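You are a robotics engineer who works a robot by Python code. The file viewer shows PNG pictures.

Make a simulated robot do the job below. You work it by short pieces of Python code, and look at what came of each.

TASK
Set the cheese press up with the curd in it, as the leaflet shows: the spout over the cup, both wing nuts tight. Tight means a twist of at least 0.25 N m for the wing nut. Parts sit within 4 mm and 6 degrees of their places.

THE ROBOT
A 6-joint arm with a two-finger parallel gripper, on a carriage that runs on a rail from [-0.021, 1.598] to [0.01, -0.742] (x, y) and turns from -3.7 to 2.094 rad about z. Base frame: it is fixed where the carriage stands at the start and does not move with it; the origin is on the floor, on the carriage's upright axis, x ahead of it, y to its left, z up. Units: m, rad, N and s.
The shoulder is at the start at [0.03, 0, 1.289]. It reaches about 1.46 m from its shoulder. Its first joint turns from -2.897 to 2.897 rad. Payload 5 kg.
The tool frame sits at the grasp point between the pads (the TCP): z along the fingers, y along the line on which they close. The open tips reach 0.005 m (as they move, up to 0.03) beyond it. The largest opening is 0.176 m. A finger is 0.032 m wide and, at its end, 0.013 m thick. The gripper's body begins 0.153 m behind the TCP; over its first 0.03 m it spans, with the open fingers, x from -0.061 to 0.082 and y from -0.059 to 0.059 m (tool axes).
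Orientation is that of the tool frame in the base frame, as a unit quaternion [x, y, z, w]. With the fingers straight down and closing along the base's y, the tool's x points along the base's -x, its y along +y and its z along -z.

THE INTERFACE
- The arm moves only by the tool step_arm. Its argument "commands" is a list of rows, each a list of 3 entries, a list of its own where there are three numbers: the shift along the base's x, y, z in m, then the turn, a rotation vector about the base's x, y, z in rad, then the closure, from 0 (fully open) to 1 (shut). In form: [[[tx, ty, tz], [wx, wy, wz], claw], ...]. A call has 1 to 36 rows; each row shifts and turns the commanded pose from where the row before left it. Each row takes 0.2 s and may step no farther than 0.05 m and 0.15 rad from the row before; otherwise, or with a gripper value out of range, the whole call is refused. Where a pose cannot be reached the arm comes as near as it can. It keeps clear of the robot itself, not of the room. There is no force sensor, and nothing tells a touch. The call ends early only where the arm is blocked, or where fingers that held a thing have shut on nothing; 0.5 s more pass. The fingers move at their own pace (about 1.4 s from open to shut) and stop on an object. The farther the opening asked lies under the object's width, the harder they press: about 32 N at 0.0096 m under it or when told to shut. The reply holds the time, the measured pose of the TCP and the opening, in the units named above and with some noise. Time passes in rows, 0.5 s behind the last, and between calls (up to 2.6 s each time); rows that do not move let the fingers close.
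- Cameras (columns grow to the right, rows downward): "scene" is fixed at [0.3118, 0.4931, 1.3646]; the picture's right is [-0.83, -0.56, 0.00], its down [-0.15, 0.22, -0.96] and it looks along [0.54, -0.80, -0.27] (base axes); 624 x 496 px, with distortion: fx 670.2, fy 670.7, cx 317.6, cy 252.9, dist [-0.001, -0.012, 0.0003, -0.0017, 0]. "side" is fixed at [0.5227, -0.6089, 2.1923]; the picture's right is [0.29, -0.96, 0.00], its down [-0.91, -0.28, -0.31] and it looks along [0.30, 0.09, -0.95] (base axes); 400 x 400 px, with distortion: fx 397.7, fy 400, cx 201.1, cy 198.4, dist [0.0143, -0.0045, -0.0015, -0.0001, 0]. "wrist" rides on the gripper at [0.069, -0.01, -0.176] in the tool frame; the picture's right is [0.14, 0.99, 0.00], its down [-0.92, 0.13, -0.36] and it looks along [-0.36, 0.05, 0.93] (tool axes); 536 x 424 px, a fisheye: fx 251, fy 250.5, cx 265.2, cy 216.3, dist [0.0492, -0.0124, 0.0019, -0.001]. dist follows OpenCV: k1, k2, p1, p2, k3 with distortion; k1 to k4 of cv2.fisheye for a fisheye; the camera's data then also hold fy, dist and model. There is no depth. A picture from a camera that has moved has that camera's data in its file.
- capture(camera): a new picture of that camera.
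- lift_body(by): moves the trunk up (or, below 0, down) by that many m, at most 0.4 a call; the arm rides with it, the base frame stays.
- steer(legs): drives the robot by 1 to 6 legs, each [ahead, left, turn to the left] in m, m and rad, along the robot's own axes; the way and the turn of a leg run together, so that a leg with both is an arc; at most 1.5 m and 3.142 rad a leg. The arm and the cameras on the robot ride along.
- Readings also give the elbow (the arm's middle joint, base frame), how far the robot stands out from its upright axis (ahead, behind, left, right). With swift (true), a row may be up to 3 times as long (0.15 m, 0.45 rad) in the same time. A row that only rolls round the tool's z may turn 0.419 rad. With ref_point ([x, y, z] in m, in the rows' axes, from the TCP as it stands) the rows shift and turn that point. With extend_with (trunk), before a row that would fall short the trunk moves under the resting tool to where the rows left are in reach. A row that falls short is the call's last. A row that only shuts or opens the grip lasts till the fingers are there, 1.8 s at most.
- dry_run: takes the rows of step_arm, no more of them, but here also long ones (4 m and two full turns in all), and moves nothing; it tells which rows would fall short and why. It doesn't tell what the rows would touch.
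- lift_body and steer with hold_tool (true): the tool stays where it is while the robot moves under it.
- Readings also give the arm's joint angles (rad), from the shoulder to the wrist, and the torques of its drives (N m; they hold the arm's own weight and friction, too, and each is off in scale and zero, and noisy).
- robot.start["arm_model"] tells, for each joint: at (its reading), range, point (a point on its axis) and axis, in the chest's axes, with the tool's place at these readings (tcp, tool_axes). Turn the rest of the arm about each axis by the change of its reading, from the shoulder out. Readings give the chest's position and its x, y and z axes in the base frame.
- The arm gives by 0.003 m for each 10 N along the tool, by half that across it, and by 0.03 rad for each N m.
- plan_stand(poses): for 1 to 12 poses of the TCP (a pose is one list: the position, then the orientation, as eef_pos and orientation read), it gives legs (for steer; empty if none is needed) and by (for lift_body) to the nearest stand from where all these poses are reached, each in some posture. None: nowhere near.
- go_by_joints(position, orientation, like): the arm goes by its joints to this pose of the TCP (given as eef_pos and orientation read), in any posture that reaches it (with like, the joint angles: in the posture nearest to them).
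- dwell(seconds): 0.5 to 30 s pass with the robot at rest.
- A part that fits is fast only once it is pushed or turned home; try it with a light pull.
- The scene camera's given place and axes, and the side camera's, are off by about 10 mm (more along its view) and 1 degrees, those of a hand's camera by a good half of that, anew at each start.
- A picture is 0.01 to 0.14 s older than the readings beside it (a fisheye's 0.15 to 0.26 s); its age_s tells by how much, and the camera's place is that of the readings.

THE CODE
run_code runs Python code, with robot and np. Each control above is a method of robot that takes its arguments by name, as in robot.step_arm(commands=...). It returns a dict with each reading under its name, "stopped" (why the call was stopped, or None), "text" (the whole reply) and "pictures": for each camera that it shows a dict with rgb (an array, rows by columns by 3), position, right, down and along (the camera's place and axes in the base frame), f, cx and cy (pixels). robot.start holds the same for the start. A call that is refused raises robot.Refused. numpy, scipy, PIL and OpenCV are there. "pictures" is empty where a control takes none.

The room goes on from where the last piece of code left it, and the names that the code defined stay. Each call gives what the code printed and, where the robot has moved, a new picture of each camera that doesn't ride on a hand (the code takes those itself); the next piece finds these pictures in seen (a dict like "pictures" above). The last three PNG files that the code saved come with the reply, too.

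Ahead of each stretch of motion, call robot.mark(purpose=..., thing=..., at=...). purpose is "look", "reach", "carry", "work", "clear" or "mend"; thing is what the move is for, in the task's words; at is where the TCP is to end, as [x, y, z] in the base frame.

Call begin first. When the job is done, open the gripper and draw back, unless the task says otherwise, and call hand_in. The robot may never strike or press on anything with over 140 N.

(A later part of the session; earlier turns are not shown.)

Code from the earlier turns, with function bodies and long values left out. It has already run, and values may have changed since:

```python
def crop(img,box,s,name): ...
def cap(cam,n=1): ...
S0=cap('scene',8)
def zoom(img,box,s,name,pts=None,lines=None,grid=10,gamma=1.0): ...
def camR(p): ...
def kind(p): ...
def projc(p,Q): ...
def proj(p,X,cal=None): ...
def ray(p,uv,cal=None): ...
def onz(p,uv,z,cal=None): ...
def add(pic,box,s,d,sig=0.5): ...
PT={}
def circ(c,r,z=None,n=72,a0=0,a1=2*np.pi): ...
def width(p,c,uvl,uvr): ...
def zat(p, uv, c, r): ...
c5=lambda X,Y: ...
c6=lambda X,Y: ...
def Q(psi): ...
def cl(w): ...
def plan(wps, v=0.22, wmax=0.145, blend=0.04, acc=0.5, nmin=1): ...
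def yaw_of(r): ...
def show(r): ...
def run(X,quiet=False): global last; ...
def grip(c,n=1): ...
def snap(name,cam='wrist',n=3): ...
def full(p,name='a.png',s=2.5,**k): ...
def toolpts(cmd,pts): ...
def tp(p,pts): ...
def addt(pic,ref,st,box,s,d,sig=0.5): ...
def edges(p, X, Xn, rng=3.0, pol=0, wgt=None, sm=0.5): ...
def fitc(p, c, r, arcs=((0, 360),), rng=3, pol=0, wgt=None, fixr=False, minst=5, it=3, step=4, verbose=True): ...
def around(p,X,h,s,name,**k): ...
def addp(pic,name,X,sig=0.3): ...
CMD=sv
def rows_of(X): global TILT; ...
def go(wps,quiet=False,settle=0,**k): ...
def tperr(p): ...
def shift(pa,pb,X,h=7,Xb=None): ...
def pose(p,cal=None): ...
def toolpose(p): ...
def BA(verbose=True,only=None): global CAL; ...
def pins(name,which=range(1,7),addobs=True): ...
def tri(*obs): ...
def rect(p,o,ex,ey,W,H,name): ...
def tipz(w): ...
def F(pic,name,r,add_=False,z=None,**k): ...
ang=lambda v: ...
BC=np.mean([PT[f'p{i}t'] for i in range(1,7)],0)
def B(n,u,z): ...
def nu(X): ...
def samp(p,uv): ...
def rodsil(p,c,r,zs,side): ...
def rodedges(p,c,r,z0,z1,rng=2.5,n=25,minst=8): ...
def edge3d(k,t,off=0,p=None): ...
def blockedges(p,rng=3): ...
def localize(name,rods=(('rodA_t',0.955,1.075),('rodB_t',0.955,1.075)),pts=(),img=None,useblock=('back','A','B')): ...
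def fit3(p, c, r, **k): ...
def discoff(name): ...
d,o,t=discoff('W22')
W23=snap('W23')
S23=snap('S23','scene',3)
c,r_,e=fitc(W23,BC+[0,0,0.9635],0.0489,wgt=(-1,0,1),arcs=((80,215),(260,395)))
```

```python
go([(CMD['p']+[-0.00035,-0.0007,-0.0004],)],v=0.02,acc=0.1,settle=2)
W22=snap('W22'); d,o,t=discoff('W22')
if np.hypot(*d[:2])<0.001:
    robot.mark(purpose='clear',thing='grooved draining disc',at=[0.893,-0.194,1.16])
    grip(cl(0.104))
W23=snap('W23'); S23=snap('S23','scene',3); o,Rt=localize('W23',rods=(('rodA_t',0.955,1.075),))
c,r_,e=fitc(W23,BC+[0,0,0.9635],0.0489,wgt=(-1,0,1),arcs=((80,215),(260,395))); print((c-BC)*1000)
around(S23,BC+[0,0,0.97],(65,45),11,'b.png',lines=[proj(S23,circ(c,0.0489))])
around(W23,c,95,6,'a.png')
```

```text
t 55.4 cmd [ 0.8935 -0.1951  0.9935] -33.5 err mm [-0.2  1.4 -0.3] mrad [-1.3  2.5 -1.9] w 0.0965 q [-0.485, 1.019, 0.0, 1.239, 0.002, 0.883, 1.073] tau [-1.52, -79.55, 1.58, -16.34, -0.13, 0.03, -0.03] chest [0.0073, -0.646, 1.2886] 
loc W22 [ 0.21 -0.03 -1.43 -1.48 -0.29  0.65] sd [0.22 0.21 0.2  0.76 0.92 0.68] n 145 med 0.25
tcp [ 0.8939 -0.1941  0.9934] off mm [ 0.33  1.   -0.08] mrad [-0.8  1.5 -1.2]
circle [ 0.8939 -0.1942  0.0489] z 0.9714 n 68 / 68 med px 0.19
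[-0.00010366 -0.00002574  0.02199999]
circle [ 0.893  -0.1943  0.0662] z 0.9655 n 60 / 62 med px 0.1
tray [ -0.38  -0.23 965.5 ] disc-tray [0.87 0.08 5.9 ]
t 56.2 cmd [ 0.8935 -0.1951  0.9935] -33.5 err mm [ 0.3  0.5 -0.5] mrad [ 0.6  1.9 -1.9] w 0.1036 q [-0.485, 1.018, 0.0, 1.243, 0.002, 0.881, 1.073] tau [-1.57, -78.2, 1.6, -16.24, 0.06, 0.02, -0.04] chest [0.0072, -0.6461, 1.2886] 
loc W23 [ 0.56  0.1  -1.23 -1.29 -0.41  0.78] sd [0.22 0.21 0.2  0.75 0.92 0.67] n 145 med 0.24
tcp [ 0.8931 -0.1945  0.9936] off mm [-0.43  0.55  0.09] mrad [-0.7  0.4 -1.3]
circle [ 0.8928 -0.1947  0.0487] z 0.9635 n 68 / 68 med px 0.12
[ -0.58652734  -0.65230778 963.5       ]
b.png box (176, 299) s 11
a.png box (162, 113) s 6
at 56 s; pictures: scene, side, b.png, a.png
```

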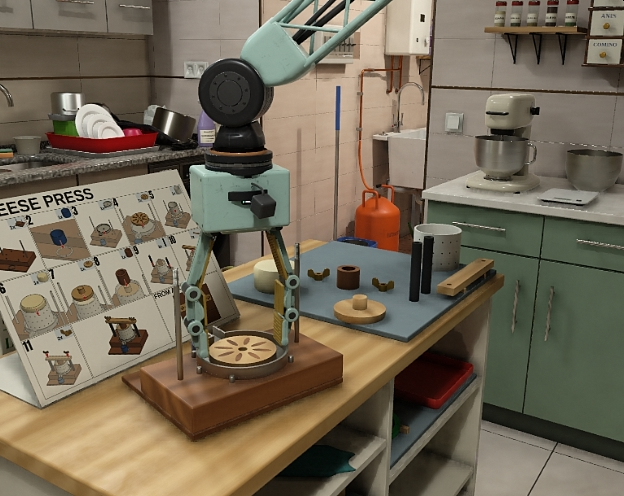

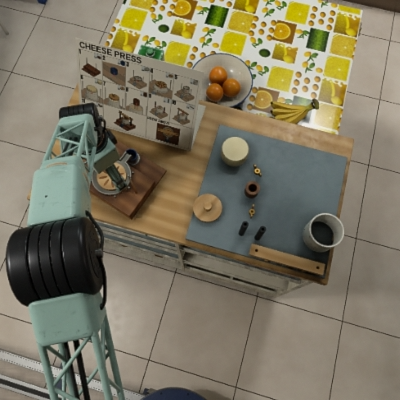

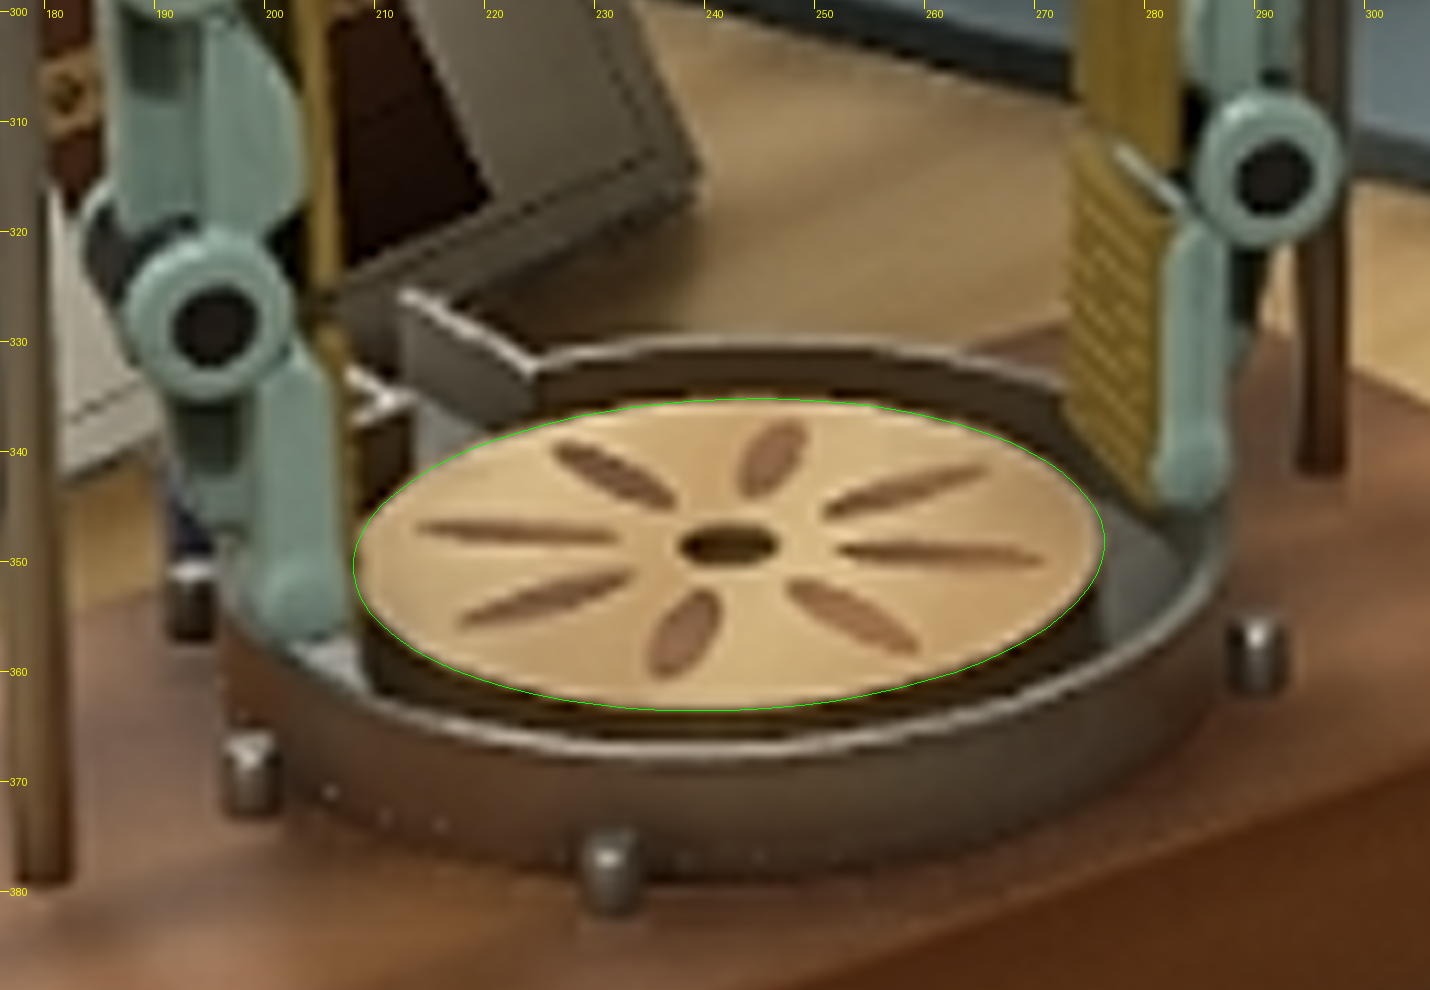

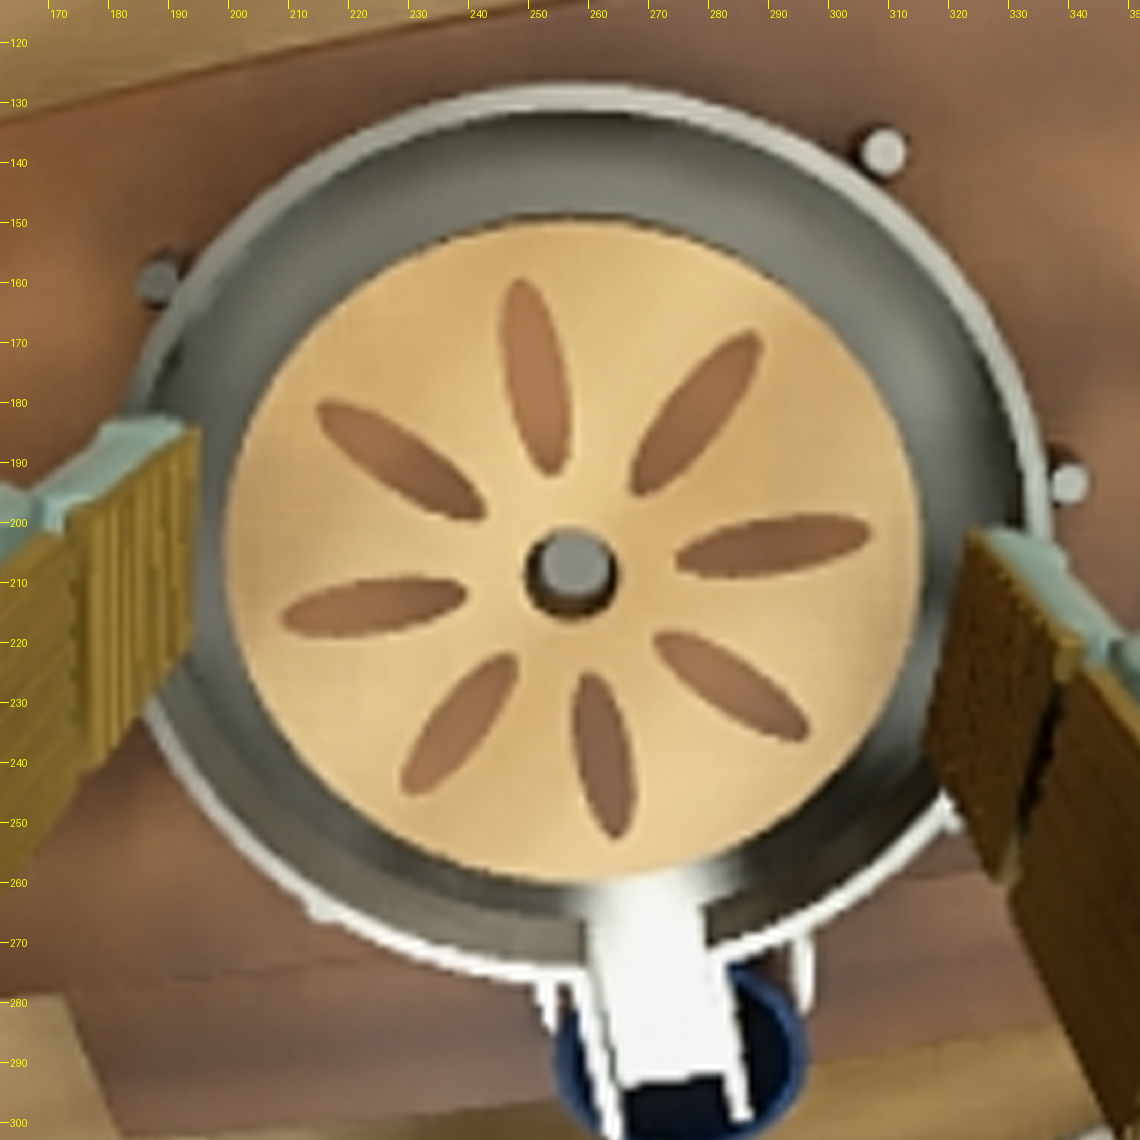

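```python
DC=c.copy()
m0=PT['mould']*[1,1,0]; OFF=np.array([-0.0007,0.0006,0.0003])
robot.mark(purpose='reach',thing='mould',at=[0.909,-0.911,0.989])
go([(CMD['p']*[1,1,0]+[0,0,1.165],),((0.90,-0.45,1.165),-36,cl(0.115)),(m0+[0,0,1.085]-OFF,-40,cl(0.13)),(m0+[0,0,0.989]-OFF,)],v=0.23,acc=0.35,blend=[0.025,0.08,0.04])
grip(1.0)
W24=snap('W24'); S24=snap('S24','scene',3); o,Rt=tperr(W24)
c,r_,e=fitc(W24,o+[0,0,0.0052],0.0546,pol=-1,arcs=((75,205),(255,385))); print(Rt.T@(c-o))
full(W24,pts=e,lines=[proj(W24,circ(c,0.0505,0.9095))])
around(S24,c,(45,45),11,'b.png',lines=[proj(S24,circ(c,0.0546)),proj(S24,circ(c,0.0546,0.9095))])
```

```text
t 61.6 cmd [ 0.9099 -0.9116  0.9887] -40.0 err mm [-0.3 -1.2 -2. ] mrad [0.7 1.9 0.2] w 0.1297 q [0.297, 0.951, 0.0, 1.429, 0.0, 0.763, 0.403] tau [-1.98, -76.42, 1.31, -14.87, -0.07, -0.03, -0.07] chest [0.0073, -0.6461, 1.2886] 
t 62.9 cmd [ 0.9099 -0.9116  0.9887] -40.0 err mm [-0.7 -1.4 -1.1] mrad [0.  0.  2.1] w 0.1072 q [0.297, 0.949, 0.0, 1.433, 0.0, 0.759, 0.401] tau [-1.04, -74.73, 1.6, -15.24, -0.11, -0.08, 0.12] chest [0.0072, -0.646, 1.2886] 
tcp [ 0.9098 -0.9112  0.9884] off mm [-0.15  0.38 -0.33] mrad [ 1.2 -0.3  0.7]
circle [ 0.91   -0.9113  0.0551] z 0.9936 n 65 / 66 med px 0.1
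[-0.00024536  0.00013761 -0.00519999]
b.png box (392, 184) s 11
at 63 s; pictures: scene, side, a.png, b.png
```

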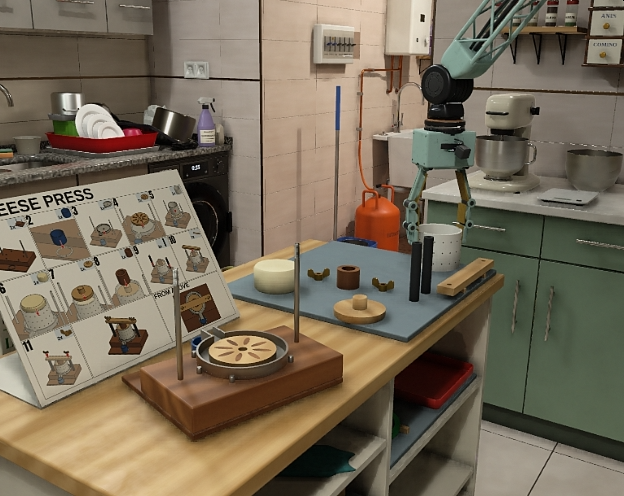

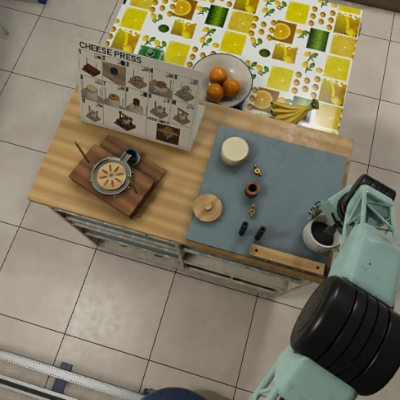

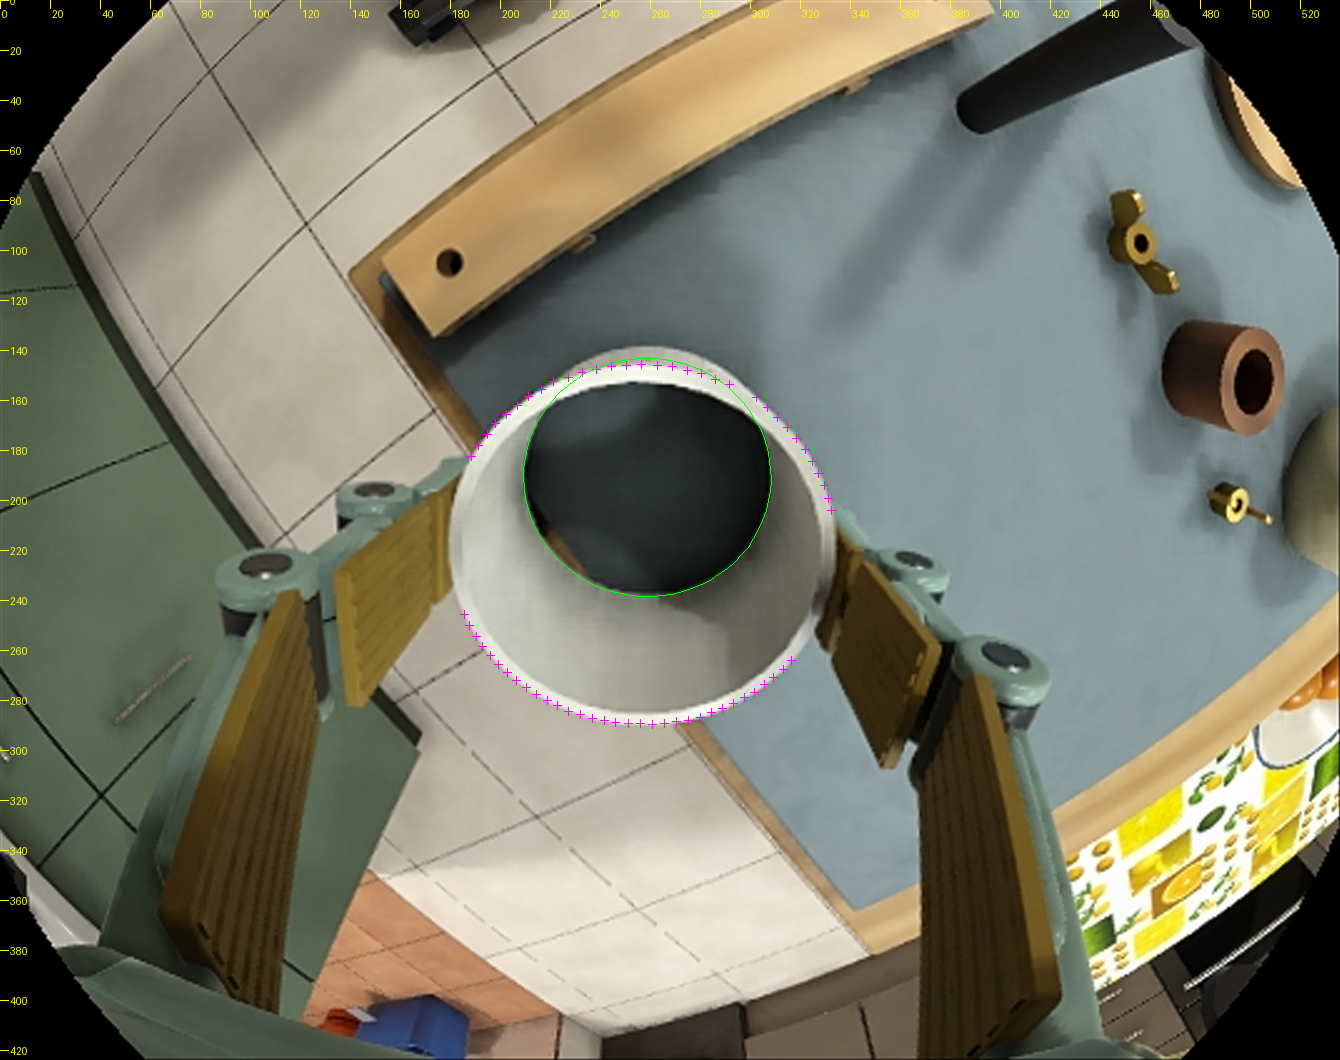

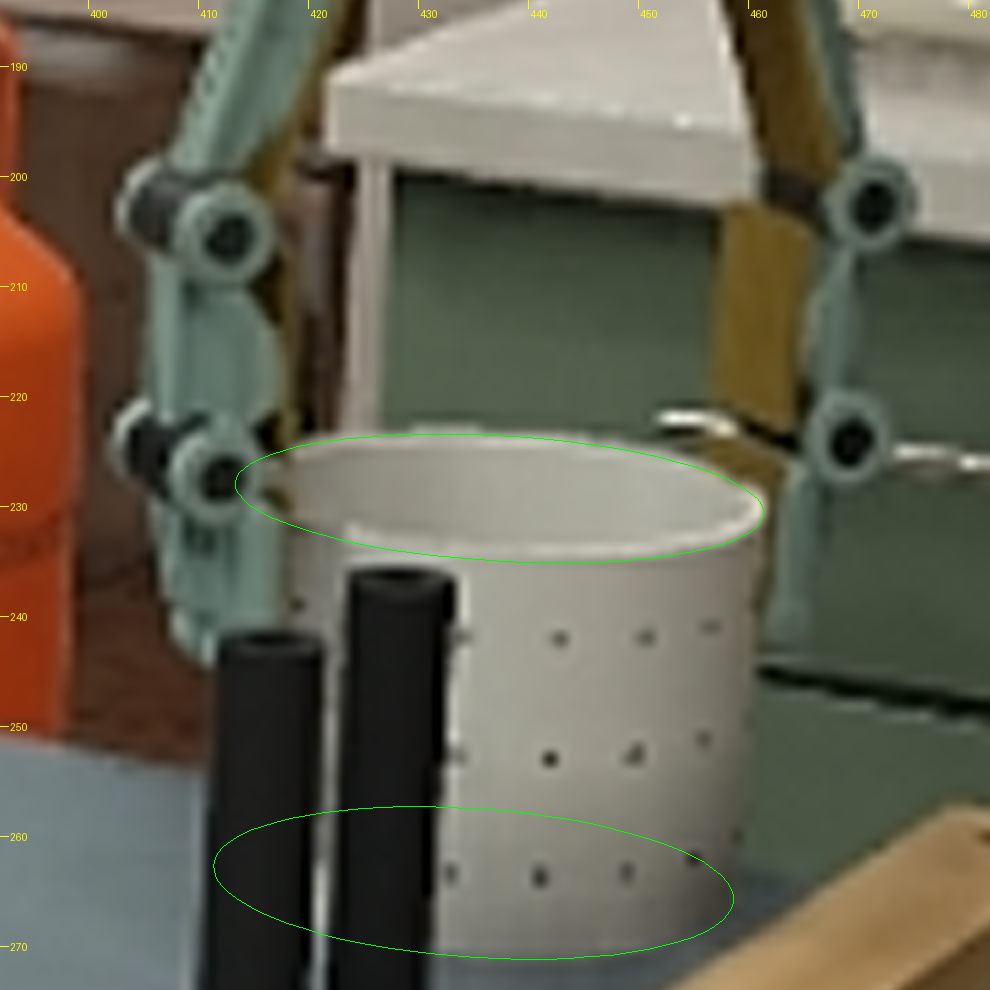

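```python
cb,rb,e=fitc(W24,np.r_[c[:2],o[2]-0.078],0.0505,pol=1,arcs=((-160,80),)); print(Rt.T@(cb-o))
OFFP=np.array([0.0003,0.0009,0.0005])
robot.mark(purpose='carry',thing='mould',at=[0.8928,-0.1947,1.03])
t0=DC*[1,1,0]
go([(CMD['p']*[1,1,0]+[0,0,1.06],),((1.0,-0.80,1.075),-37),(B(0.125,0.0,1.07),-33.5),(t0+[0,0,1.07]-OFFP,),(t0+[0,0,1.048]-OFFP,)],v=0.18,acc=0.25,blend=[0.03,0.06,0.05,0.02],settle=2)
W25=snap('W25'); S25=snap('S25','scene',3)
o,Rt=localize('W25',rods=(('rodA_t',0.955,1.075),))
cb,rb,e=fitc(W25,o-[0,0,0.078],0.0505,pol=1,arcs=((-150,85),)); print(Rt.T@(cb-o),(cb-DC)*1000)
c,r_,e2=fitc(W25,o+[0,0,0.0065],0.0546,pol=-1,arcs=((80,210),(260,390))); print(Rt.T@(c-o),(c-DC)*1000)
full(W25,pts=np.r_[e,e2])
around(S25,BC+[0,0,1.0],(65,55),10,'b.png',lines=[proj(S25,circ(cb,0.0546)),proj(S25,circ(c,0.0546))])
```

```text
circle [ 0.9091 -0.9107  0.05  ] z 0.9104 n 59 / 60 med px 0.11
[ 0.00083733 -0.00014036  0.07800038]
t 69.2 cmd [ 0.8925 -0.1956  1.0475] -33.5 err mm [-1.3 -0.1  1.3] mrad [-1.9  0.6  4.5] w 0.1072 q [-0.487, 0.965, 0.0, 1.237, -0.002, 0.939, 1.07] tau [-1.99, -78.69, 1.54, -17.17, -0.04, -0.05, 0.1] chest [0.0072, -0.6461, 1.2886] 
loc W25 [-0.01  1.09 -1.37 -0.89 -0.37  0.89] sd [0.27 0.26 0.3  0.82 0.92 0.74] n 143 med 0.31
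tcp [ 0.8912 -0.1948  1.0471] off mm [-1.34  0.81 -0.42] mrad [-3.   0.6  4.8]
circle [ 0.8902 -0.1956  0.0493] z 0.9691 n 58 / 59 med px 0.18
[ 0.00044404 -0.00097213  0.07800267] [-2.5967793  -0.89482255  5.58493496]
circle [ 0.891  -0.1946  0.0547] z 1.0536 n 66 / 66 med px 0.11
[ 0.00026464  0.00007034 -0.00650054] [-1.82306699  0.13609703 90.08493496]
b.png box (176, 270) s 10
at 69 s; pictures: scene, side, a.png, b.png
```

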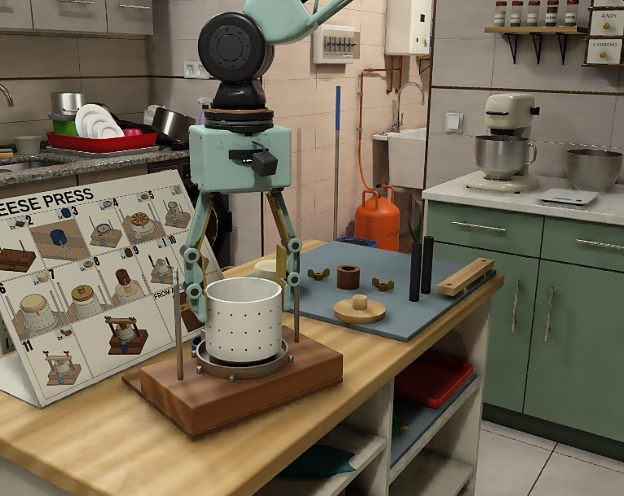

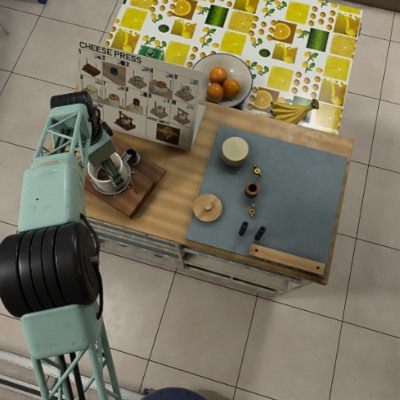

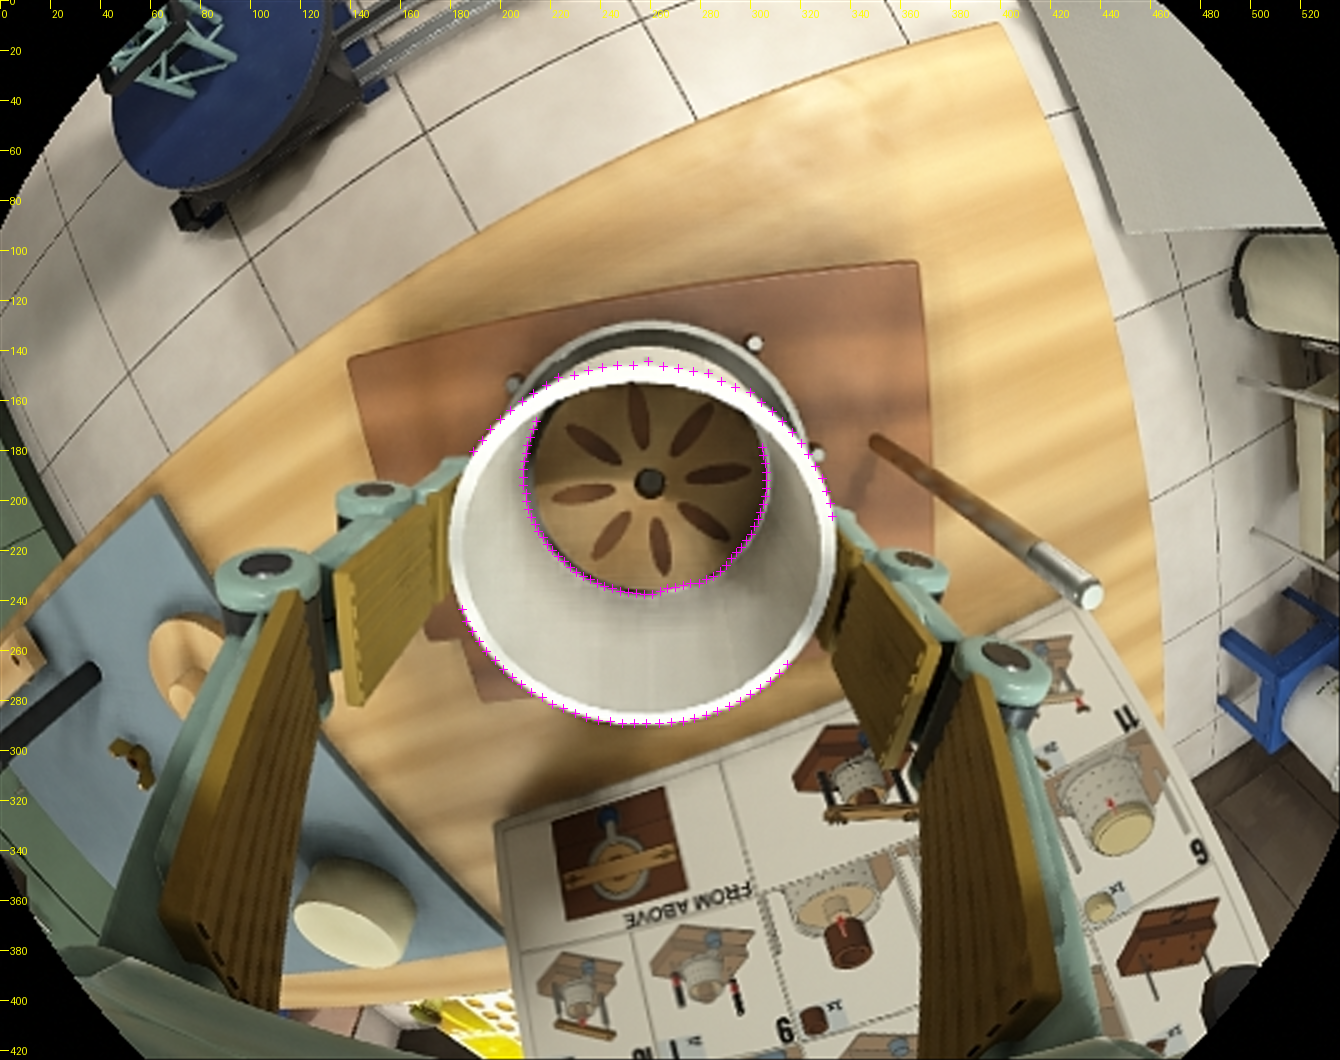

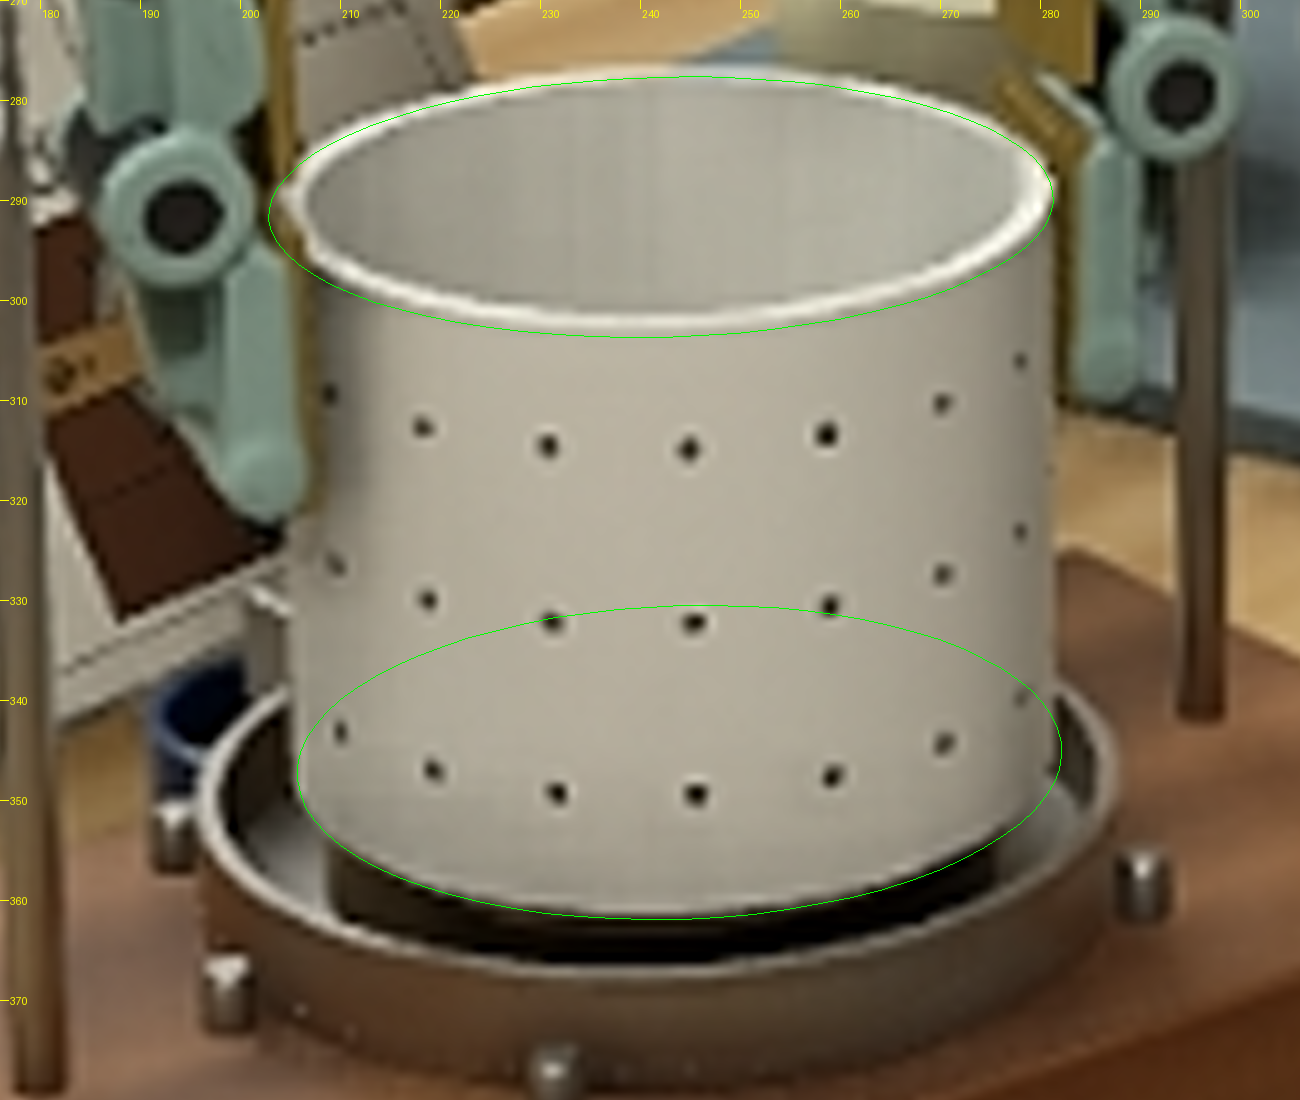

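```python
h,rh,e=fitc(W25,DC,0.0064,pol=1,step=10,minst=3); print((h-DC)*1000)
cb=o+Rt@[0.0006,-0.0001,0.078]; d=cb-h; print(d*1000)
p=CMD['p']-[d[0],d[1],0]
go([(p+[0,0,-0.002],),(p+[0,0,-0.0185],)],v=0.02,acc=0.04,blend=0.001)
W26=snap('W26'); S26=snap('S26','scene',3)
o,Rt=localize('W26',rods=(('rodA_t',0.955,1.075),))
around(S26,BC+[0,0,1.0],(65,55),10,'b.png',lines=[proj(S26,circ(DC,0.0546,0.9515)),proj(S26,circ(DC,0.0546,0.9515+0.085))])
around(W26,DC,95,6,'a.png')
```

```text
circle [ 0.8928 -0.1947  0.0066] z 0.9635 n 36 / 36 med px 0.1
[-0.01673022  0.02396504  0.        ]
[-2.23266383 -0.10375958  5.58491095]
t 71.1 cmd [ 0.8948 -0.1955  1.029 ] -33.5 err mm [-0.8  0.6  0.5] mrad [-1.3  2.5  4.5] w 0.1072 q [-0.485, 0.986, 0.0, 1.234, -0.002, 0.923, 1.07] tau [-1.25, -79.15, 1.33, -17.15, 0.15, 0.05, -0.09] chest [0.0074, -0.646, 1.2885] 
loc W26 [ 0.01  0.09  1.43 -0.4  -0.1   0.54] sd [0.26 0.24 0.43 0.87 0.92 0.73] n 140 med 0.17
tcp [ 0.8934 -0.1941  1.0293] off mm [-1.32  1.38  0.26] mrad [-3.3 -0.4  3.4]
b.png box (176, 270) s 10
a.png box (162, 101) s 6
at 71 s; pictures: scene, side, b.png, a.png
```

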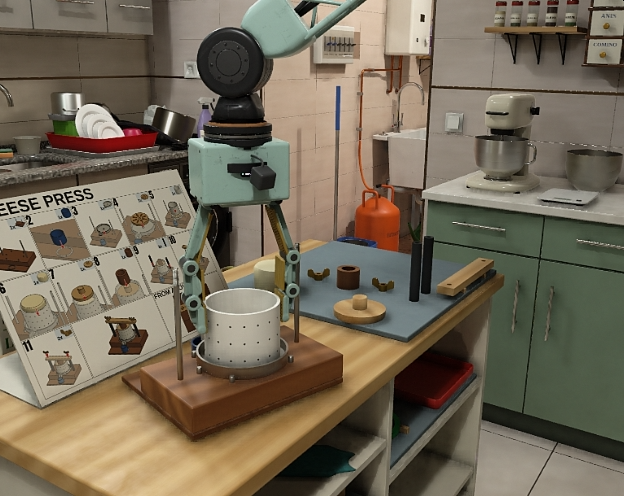

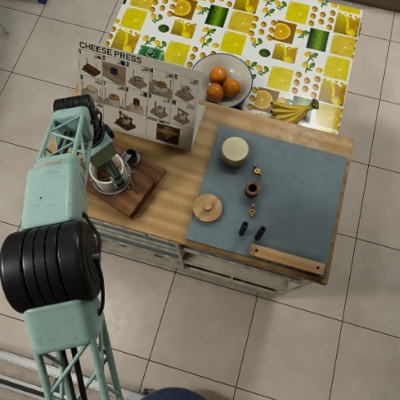

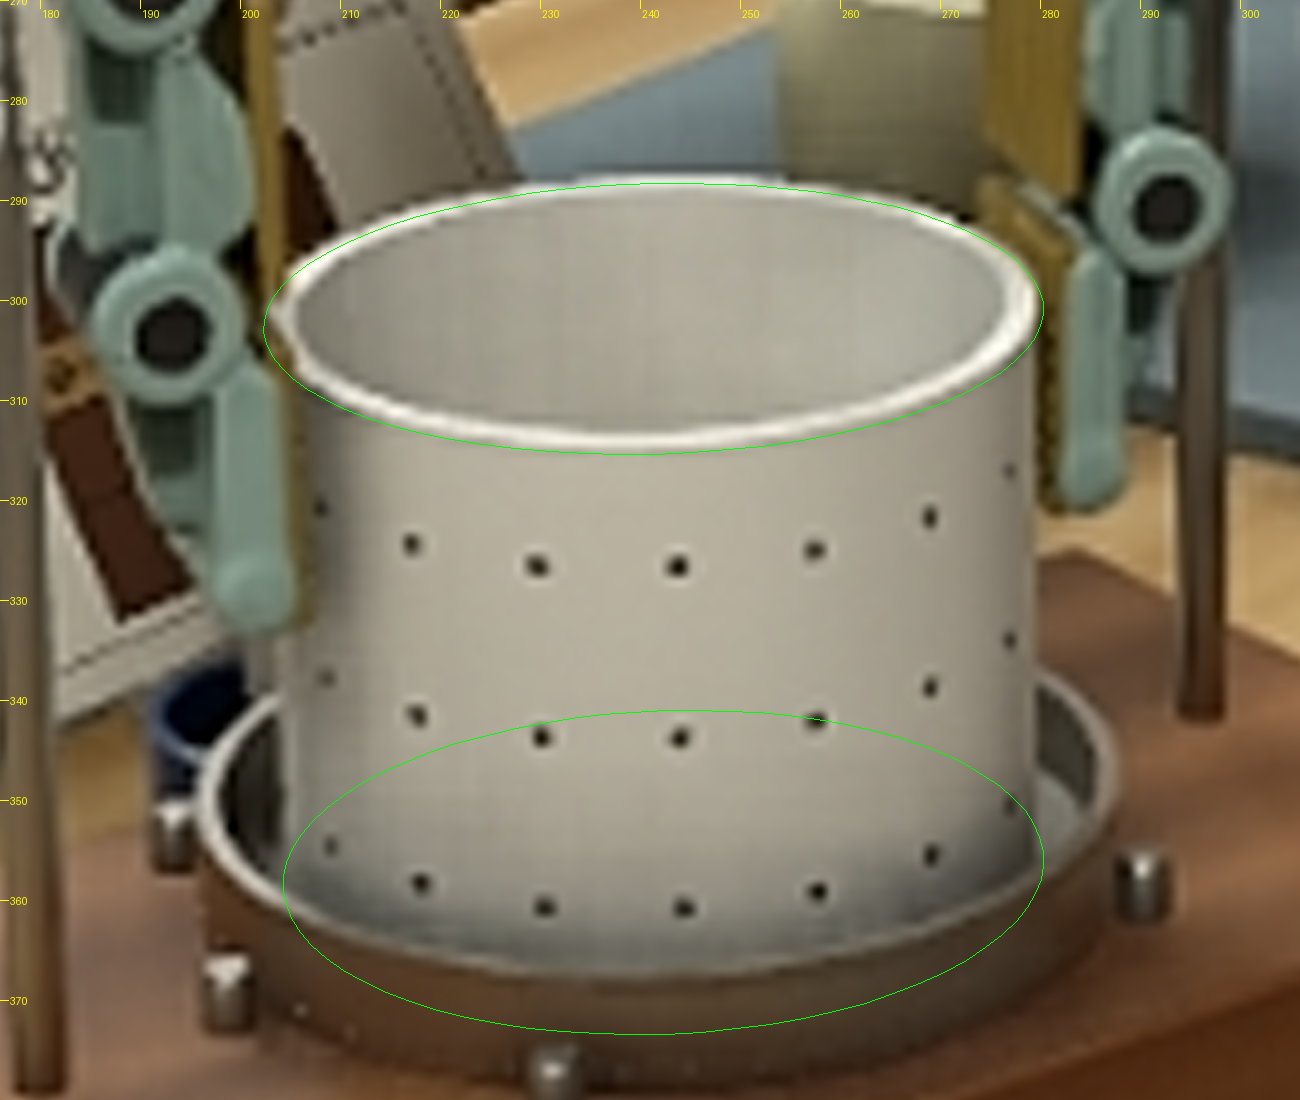

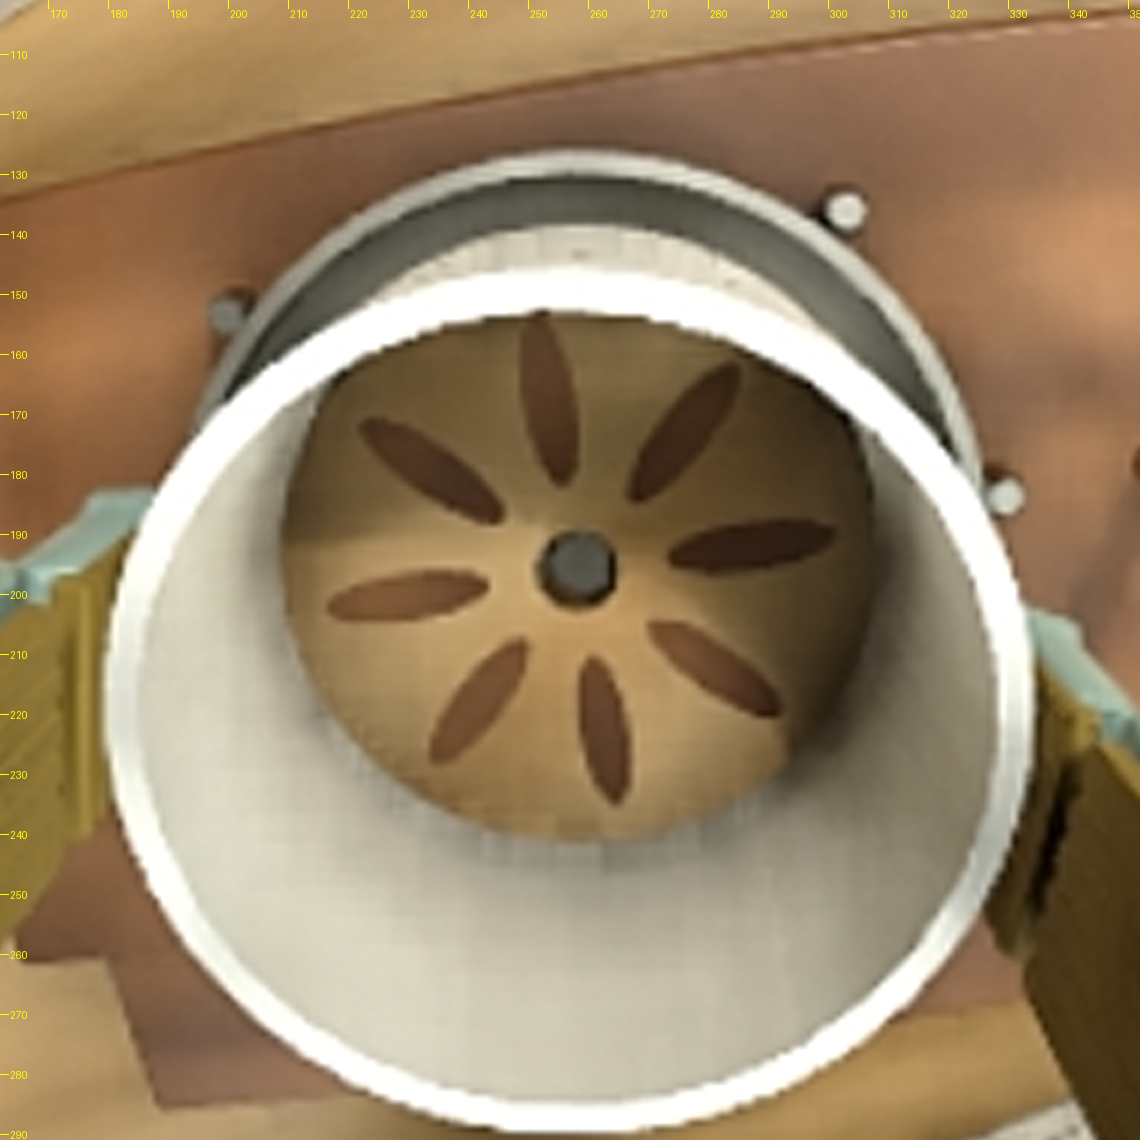

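```python
go([(CMD['p']+[0,0,-0.001],)],v=0.02,acc=0.1)
robot.mark(purpose='clear',thing='mould',at=[0.893,-0.194,1.12])
grip(cl(0.118))
W27=snap('W27'); o,Rt=localize('W27',rods=(('rodA_t',0.955,1.075),))
MC,r_,e=fitc(W27,np.r_[DC[:2],1.0365],0.0543,pol=-1,arcs=((80,210),(260,390))); print((MC-DC)*1000)
c0=PT['curd']*[1,1,0]; OFF=np.array([-0.001,0.0006,0.0005])
robot.mark(purpose='reach',thing='curd',at=[1.1106,-0.5636,0.971])
go([(CMD['p']*[1,1,0]+[0,0,1.12],),(B(0.08,-0.03,1.15),),(c0+[0,0,1.08]-OFF,),(c0+[0,0,0.998]-OFF,)],v=0.22,acc=0.35,blend=[0.04,0.05,0.04],settle=1)
W28=snap('W28'); S28=snap('S28','scene',4); o,Rt=tperr(W28)
c,r_,e=fitc(W28,PT['curd'],0.0443,pol=-1); print(c-o)
full(W28,pts=np.r_[e,proj(W28,np.array(list(PT.values())))])
around(S28,c,(45,40),13,'b.png',lines=[proj(S28,circ(c,0.0443)),proj(S28,circ(c,0.0475,c[2]-0.006)),proj(S28,circ(c,0.0443,0.9095))])
around(S28,BC+[0,0,1.0],(65,55),10,'c.png',lines=[proj(S28,circ(MC,0.0543))])
```

```text
t 71.5 cmd [ 0.8948 -0.1955  1.028 ] -33.5 err mm [-0.8  0.7  1.4] mrad [-1.3  2.5  4.5] w 0.1072 q [-0.485, 0.986, 0.0, 1.234, -0.002, 0.923, 1.068] tau [-1.33, -76.54, 2.03, -15.56, 0.16, -0.13, -0.01] chest [0.0071, -0.6461, 1.2886] 
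t 72.3 cmd [ 0.8948 -0.1955  1.028 ] -33.5 err mm [-1.3  0.2  0.5] mrad [0.  0.  4.5] w 0.1173 q [-0.485, 0.986, 0.0, 1.236, 0.0, 0.92, 1.068] tau [-1.22, -78.95, 1.68, -16.68, 0.06, -0.06, 0.0] chest [0.0073, -0.646, 1.2886] 
loc W27 [ 0.13  0.4  -0.11 -1.5  -0.55  1.1 ] sd [0.25 0.24 0.28 0.81 0.92 0.72] n 142 med 0.32
tcp [ 0.8936 -0.1942  1.0275] off mm [-1.17  1.24 -0.51] mrad [-1.6  0.7  4.3]
circle [ 0.893  -0.1938  0.0542] z 1.0365 n 66 / 66 med px 0.11
[ 0.15107407  0.93125015 73.        ]
t 76.2 cmd [ 1.1116 -0.5642  0.9975] -33.5 err mm [-1.8  0.  -0.3] mrad [0.  0.  4.5] w 0.1173 q [-0.075, 1.216, 0.0, 0.756, 0.0, 1.171, 0.658] tau [-1.4, -86.09, 1.72, -18.99, 0.1, 0.06, -0.09] chest [0.0072, -0.6461, 1.2886] 
tcp [ 1.1096 -0.5645  0.9971] off mm [-2.02 -0.28 -0.4 ] mrad [-0.2  0.2  2.6]
circle [ 1.111  -0.5641  0.0447] z 0.9572 n 82 / 90 med px 0.19
[ 0.00141223  0.0004333  -0.03993793]
b.png box (231, 224) s 13
c.png box (176, 270) s 10
at 76 s; pictures: scene, side, a.png, b.png, c.png
```

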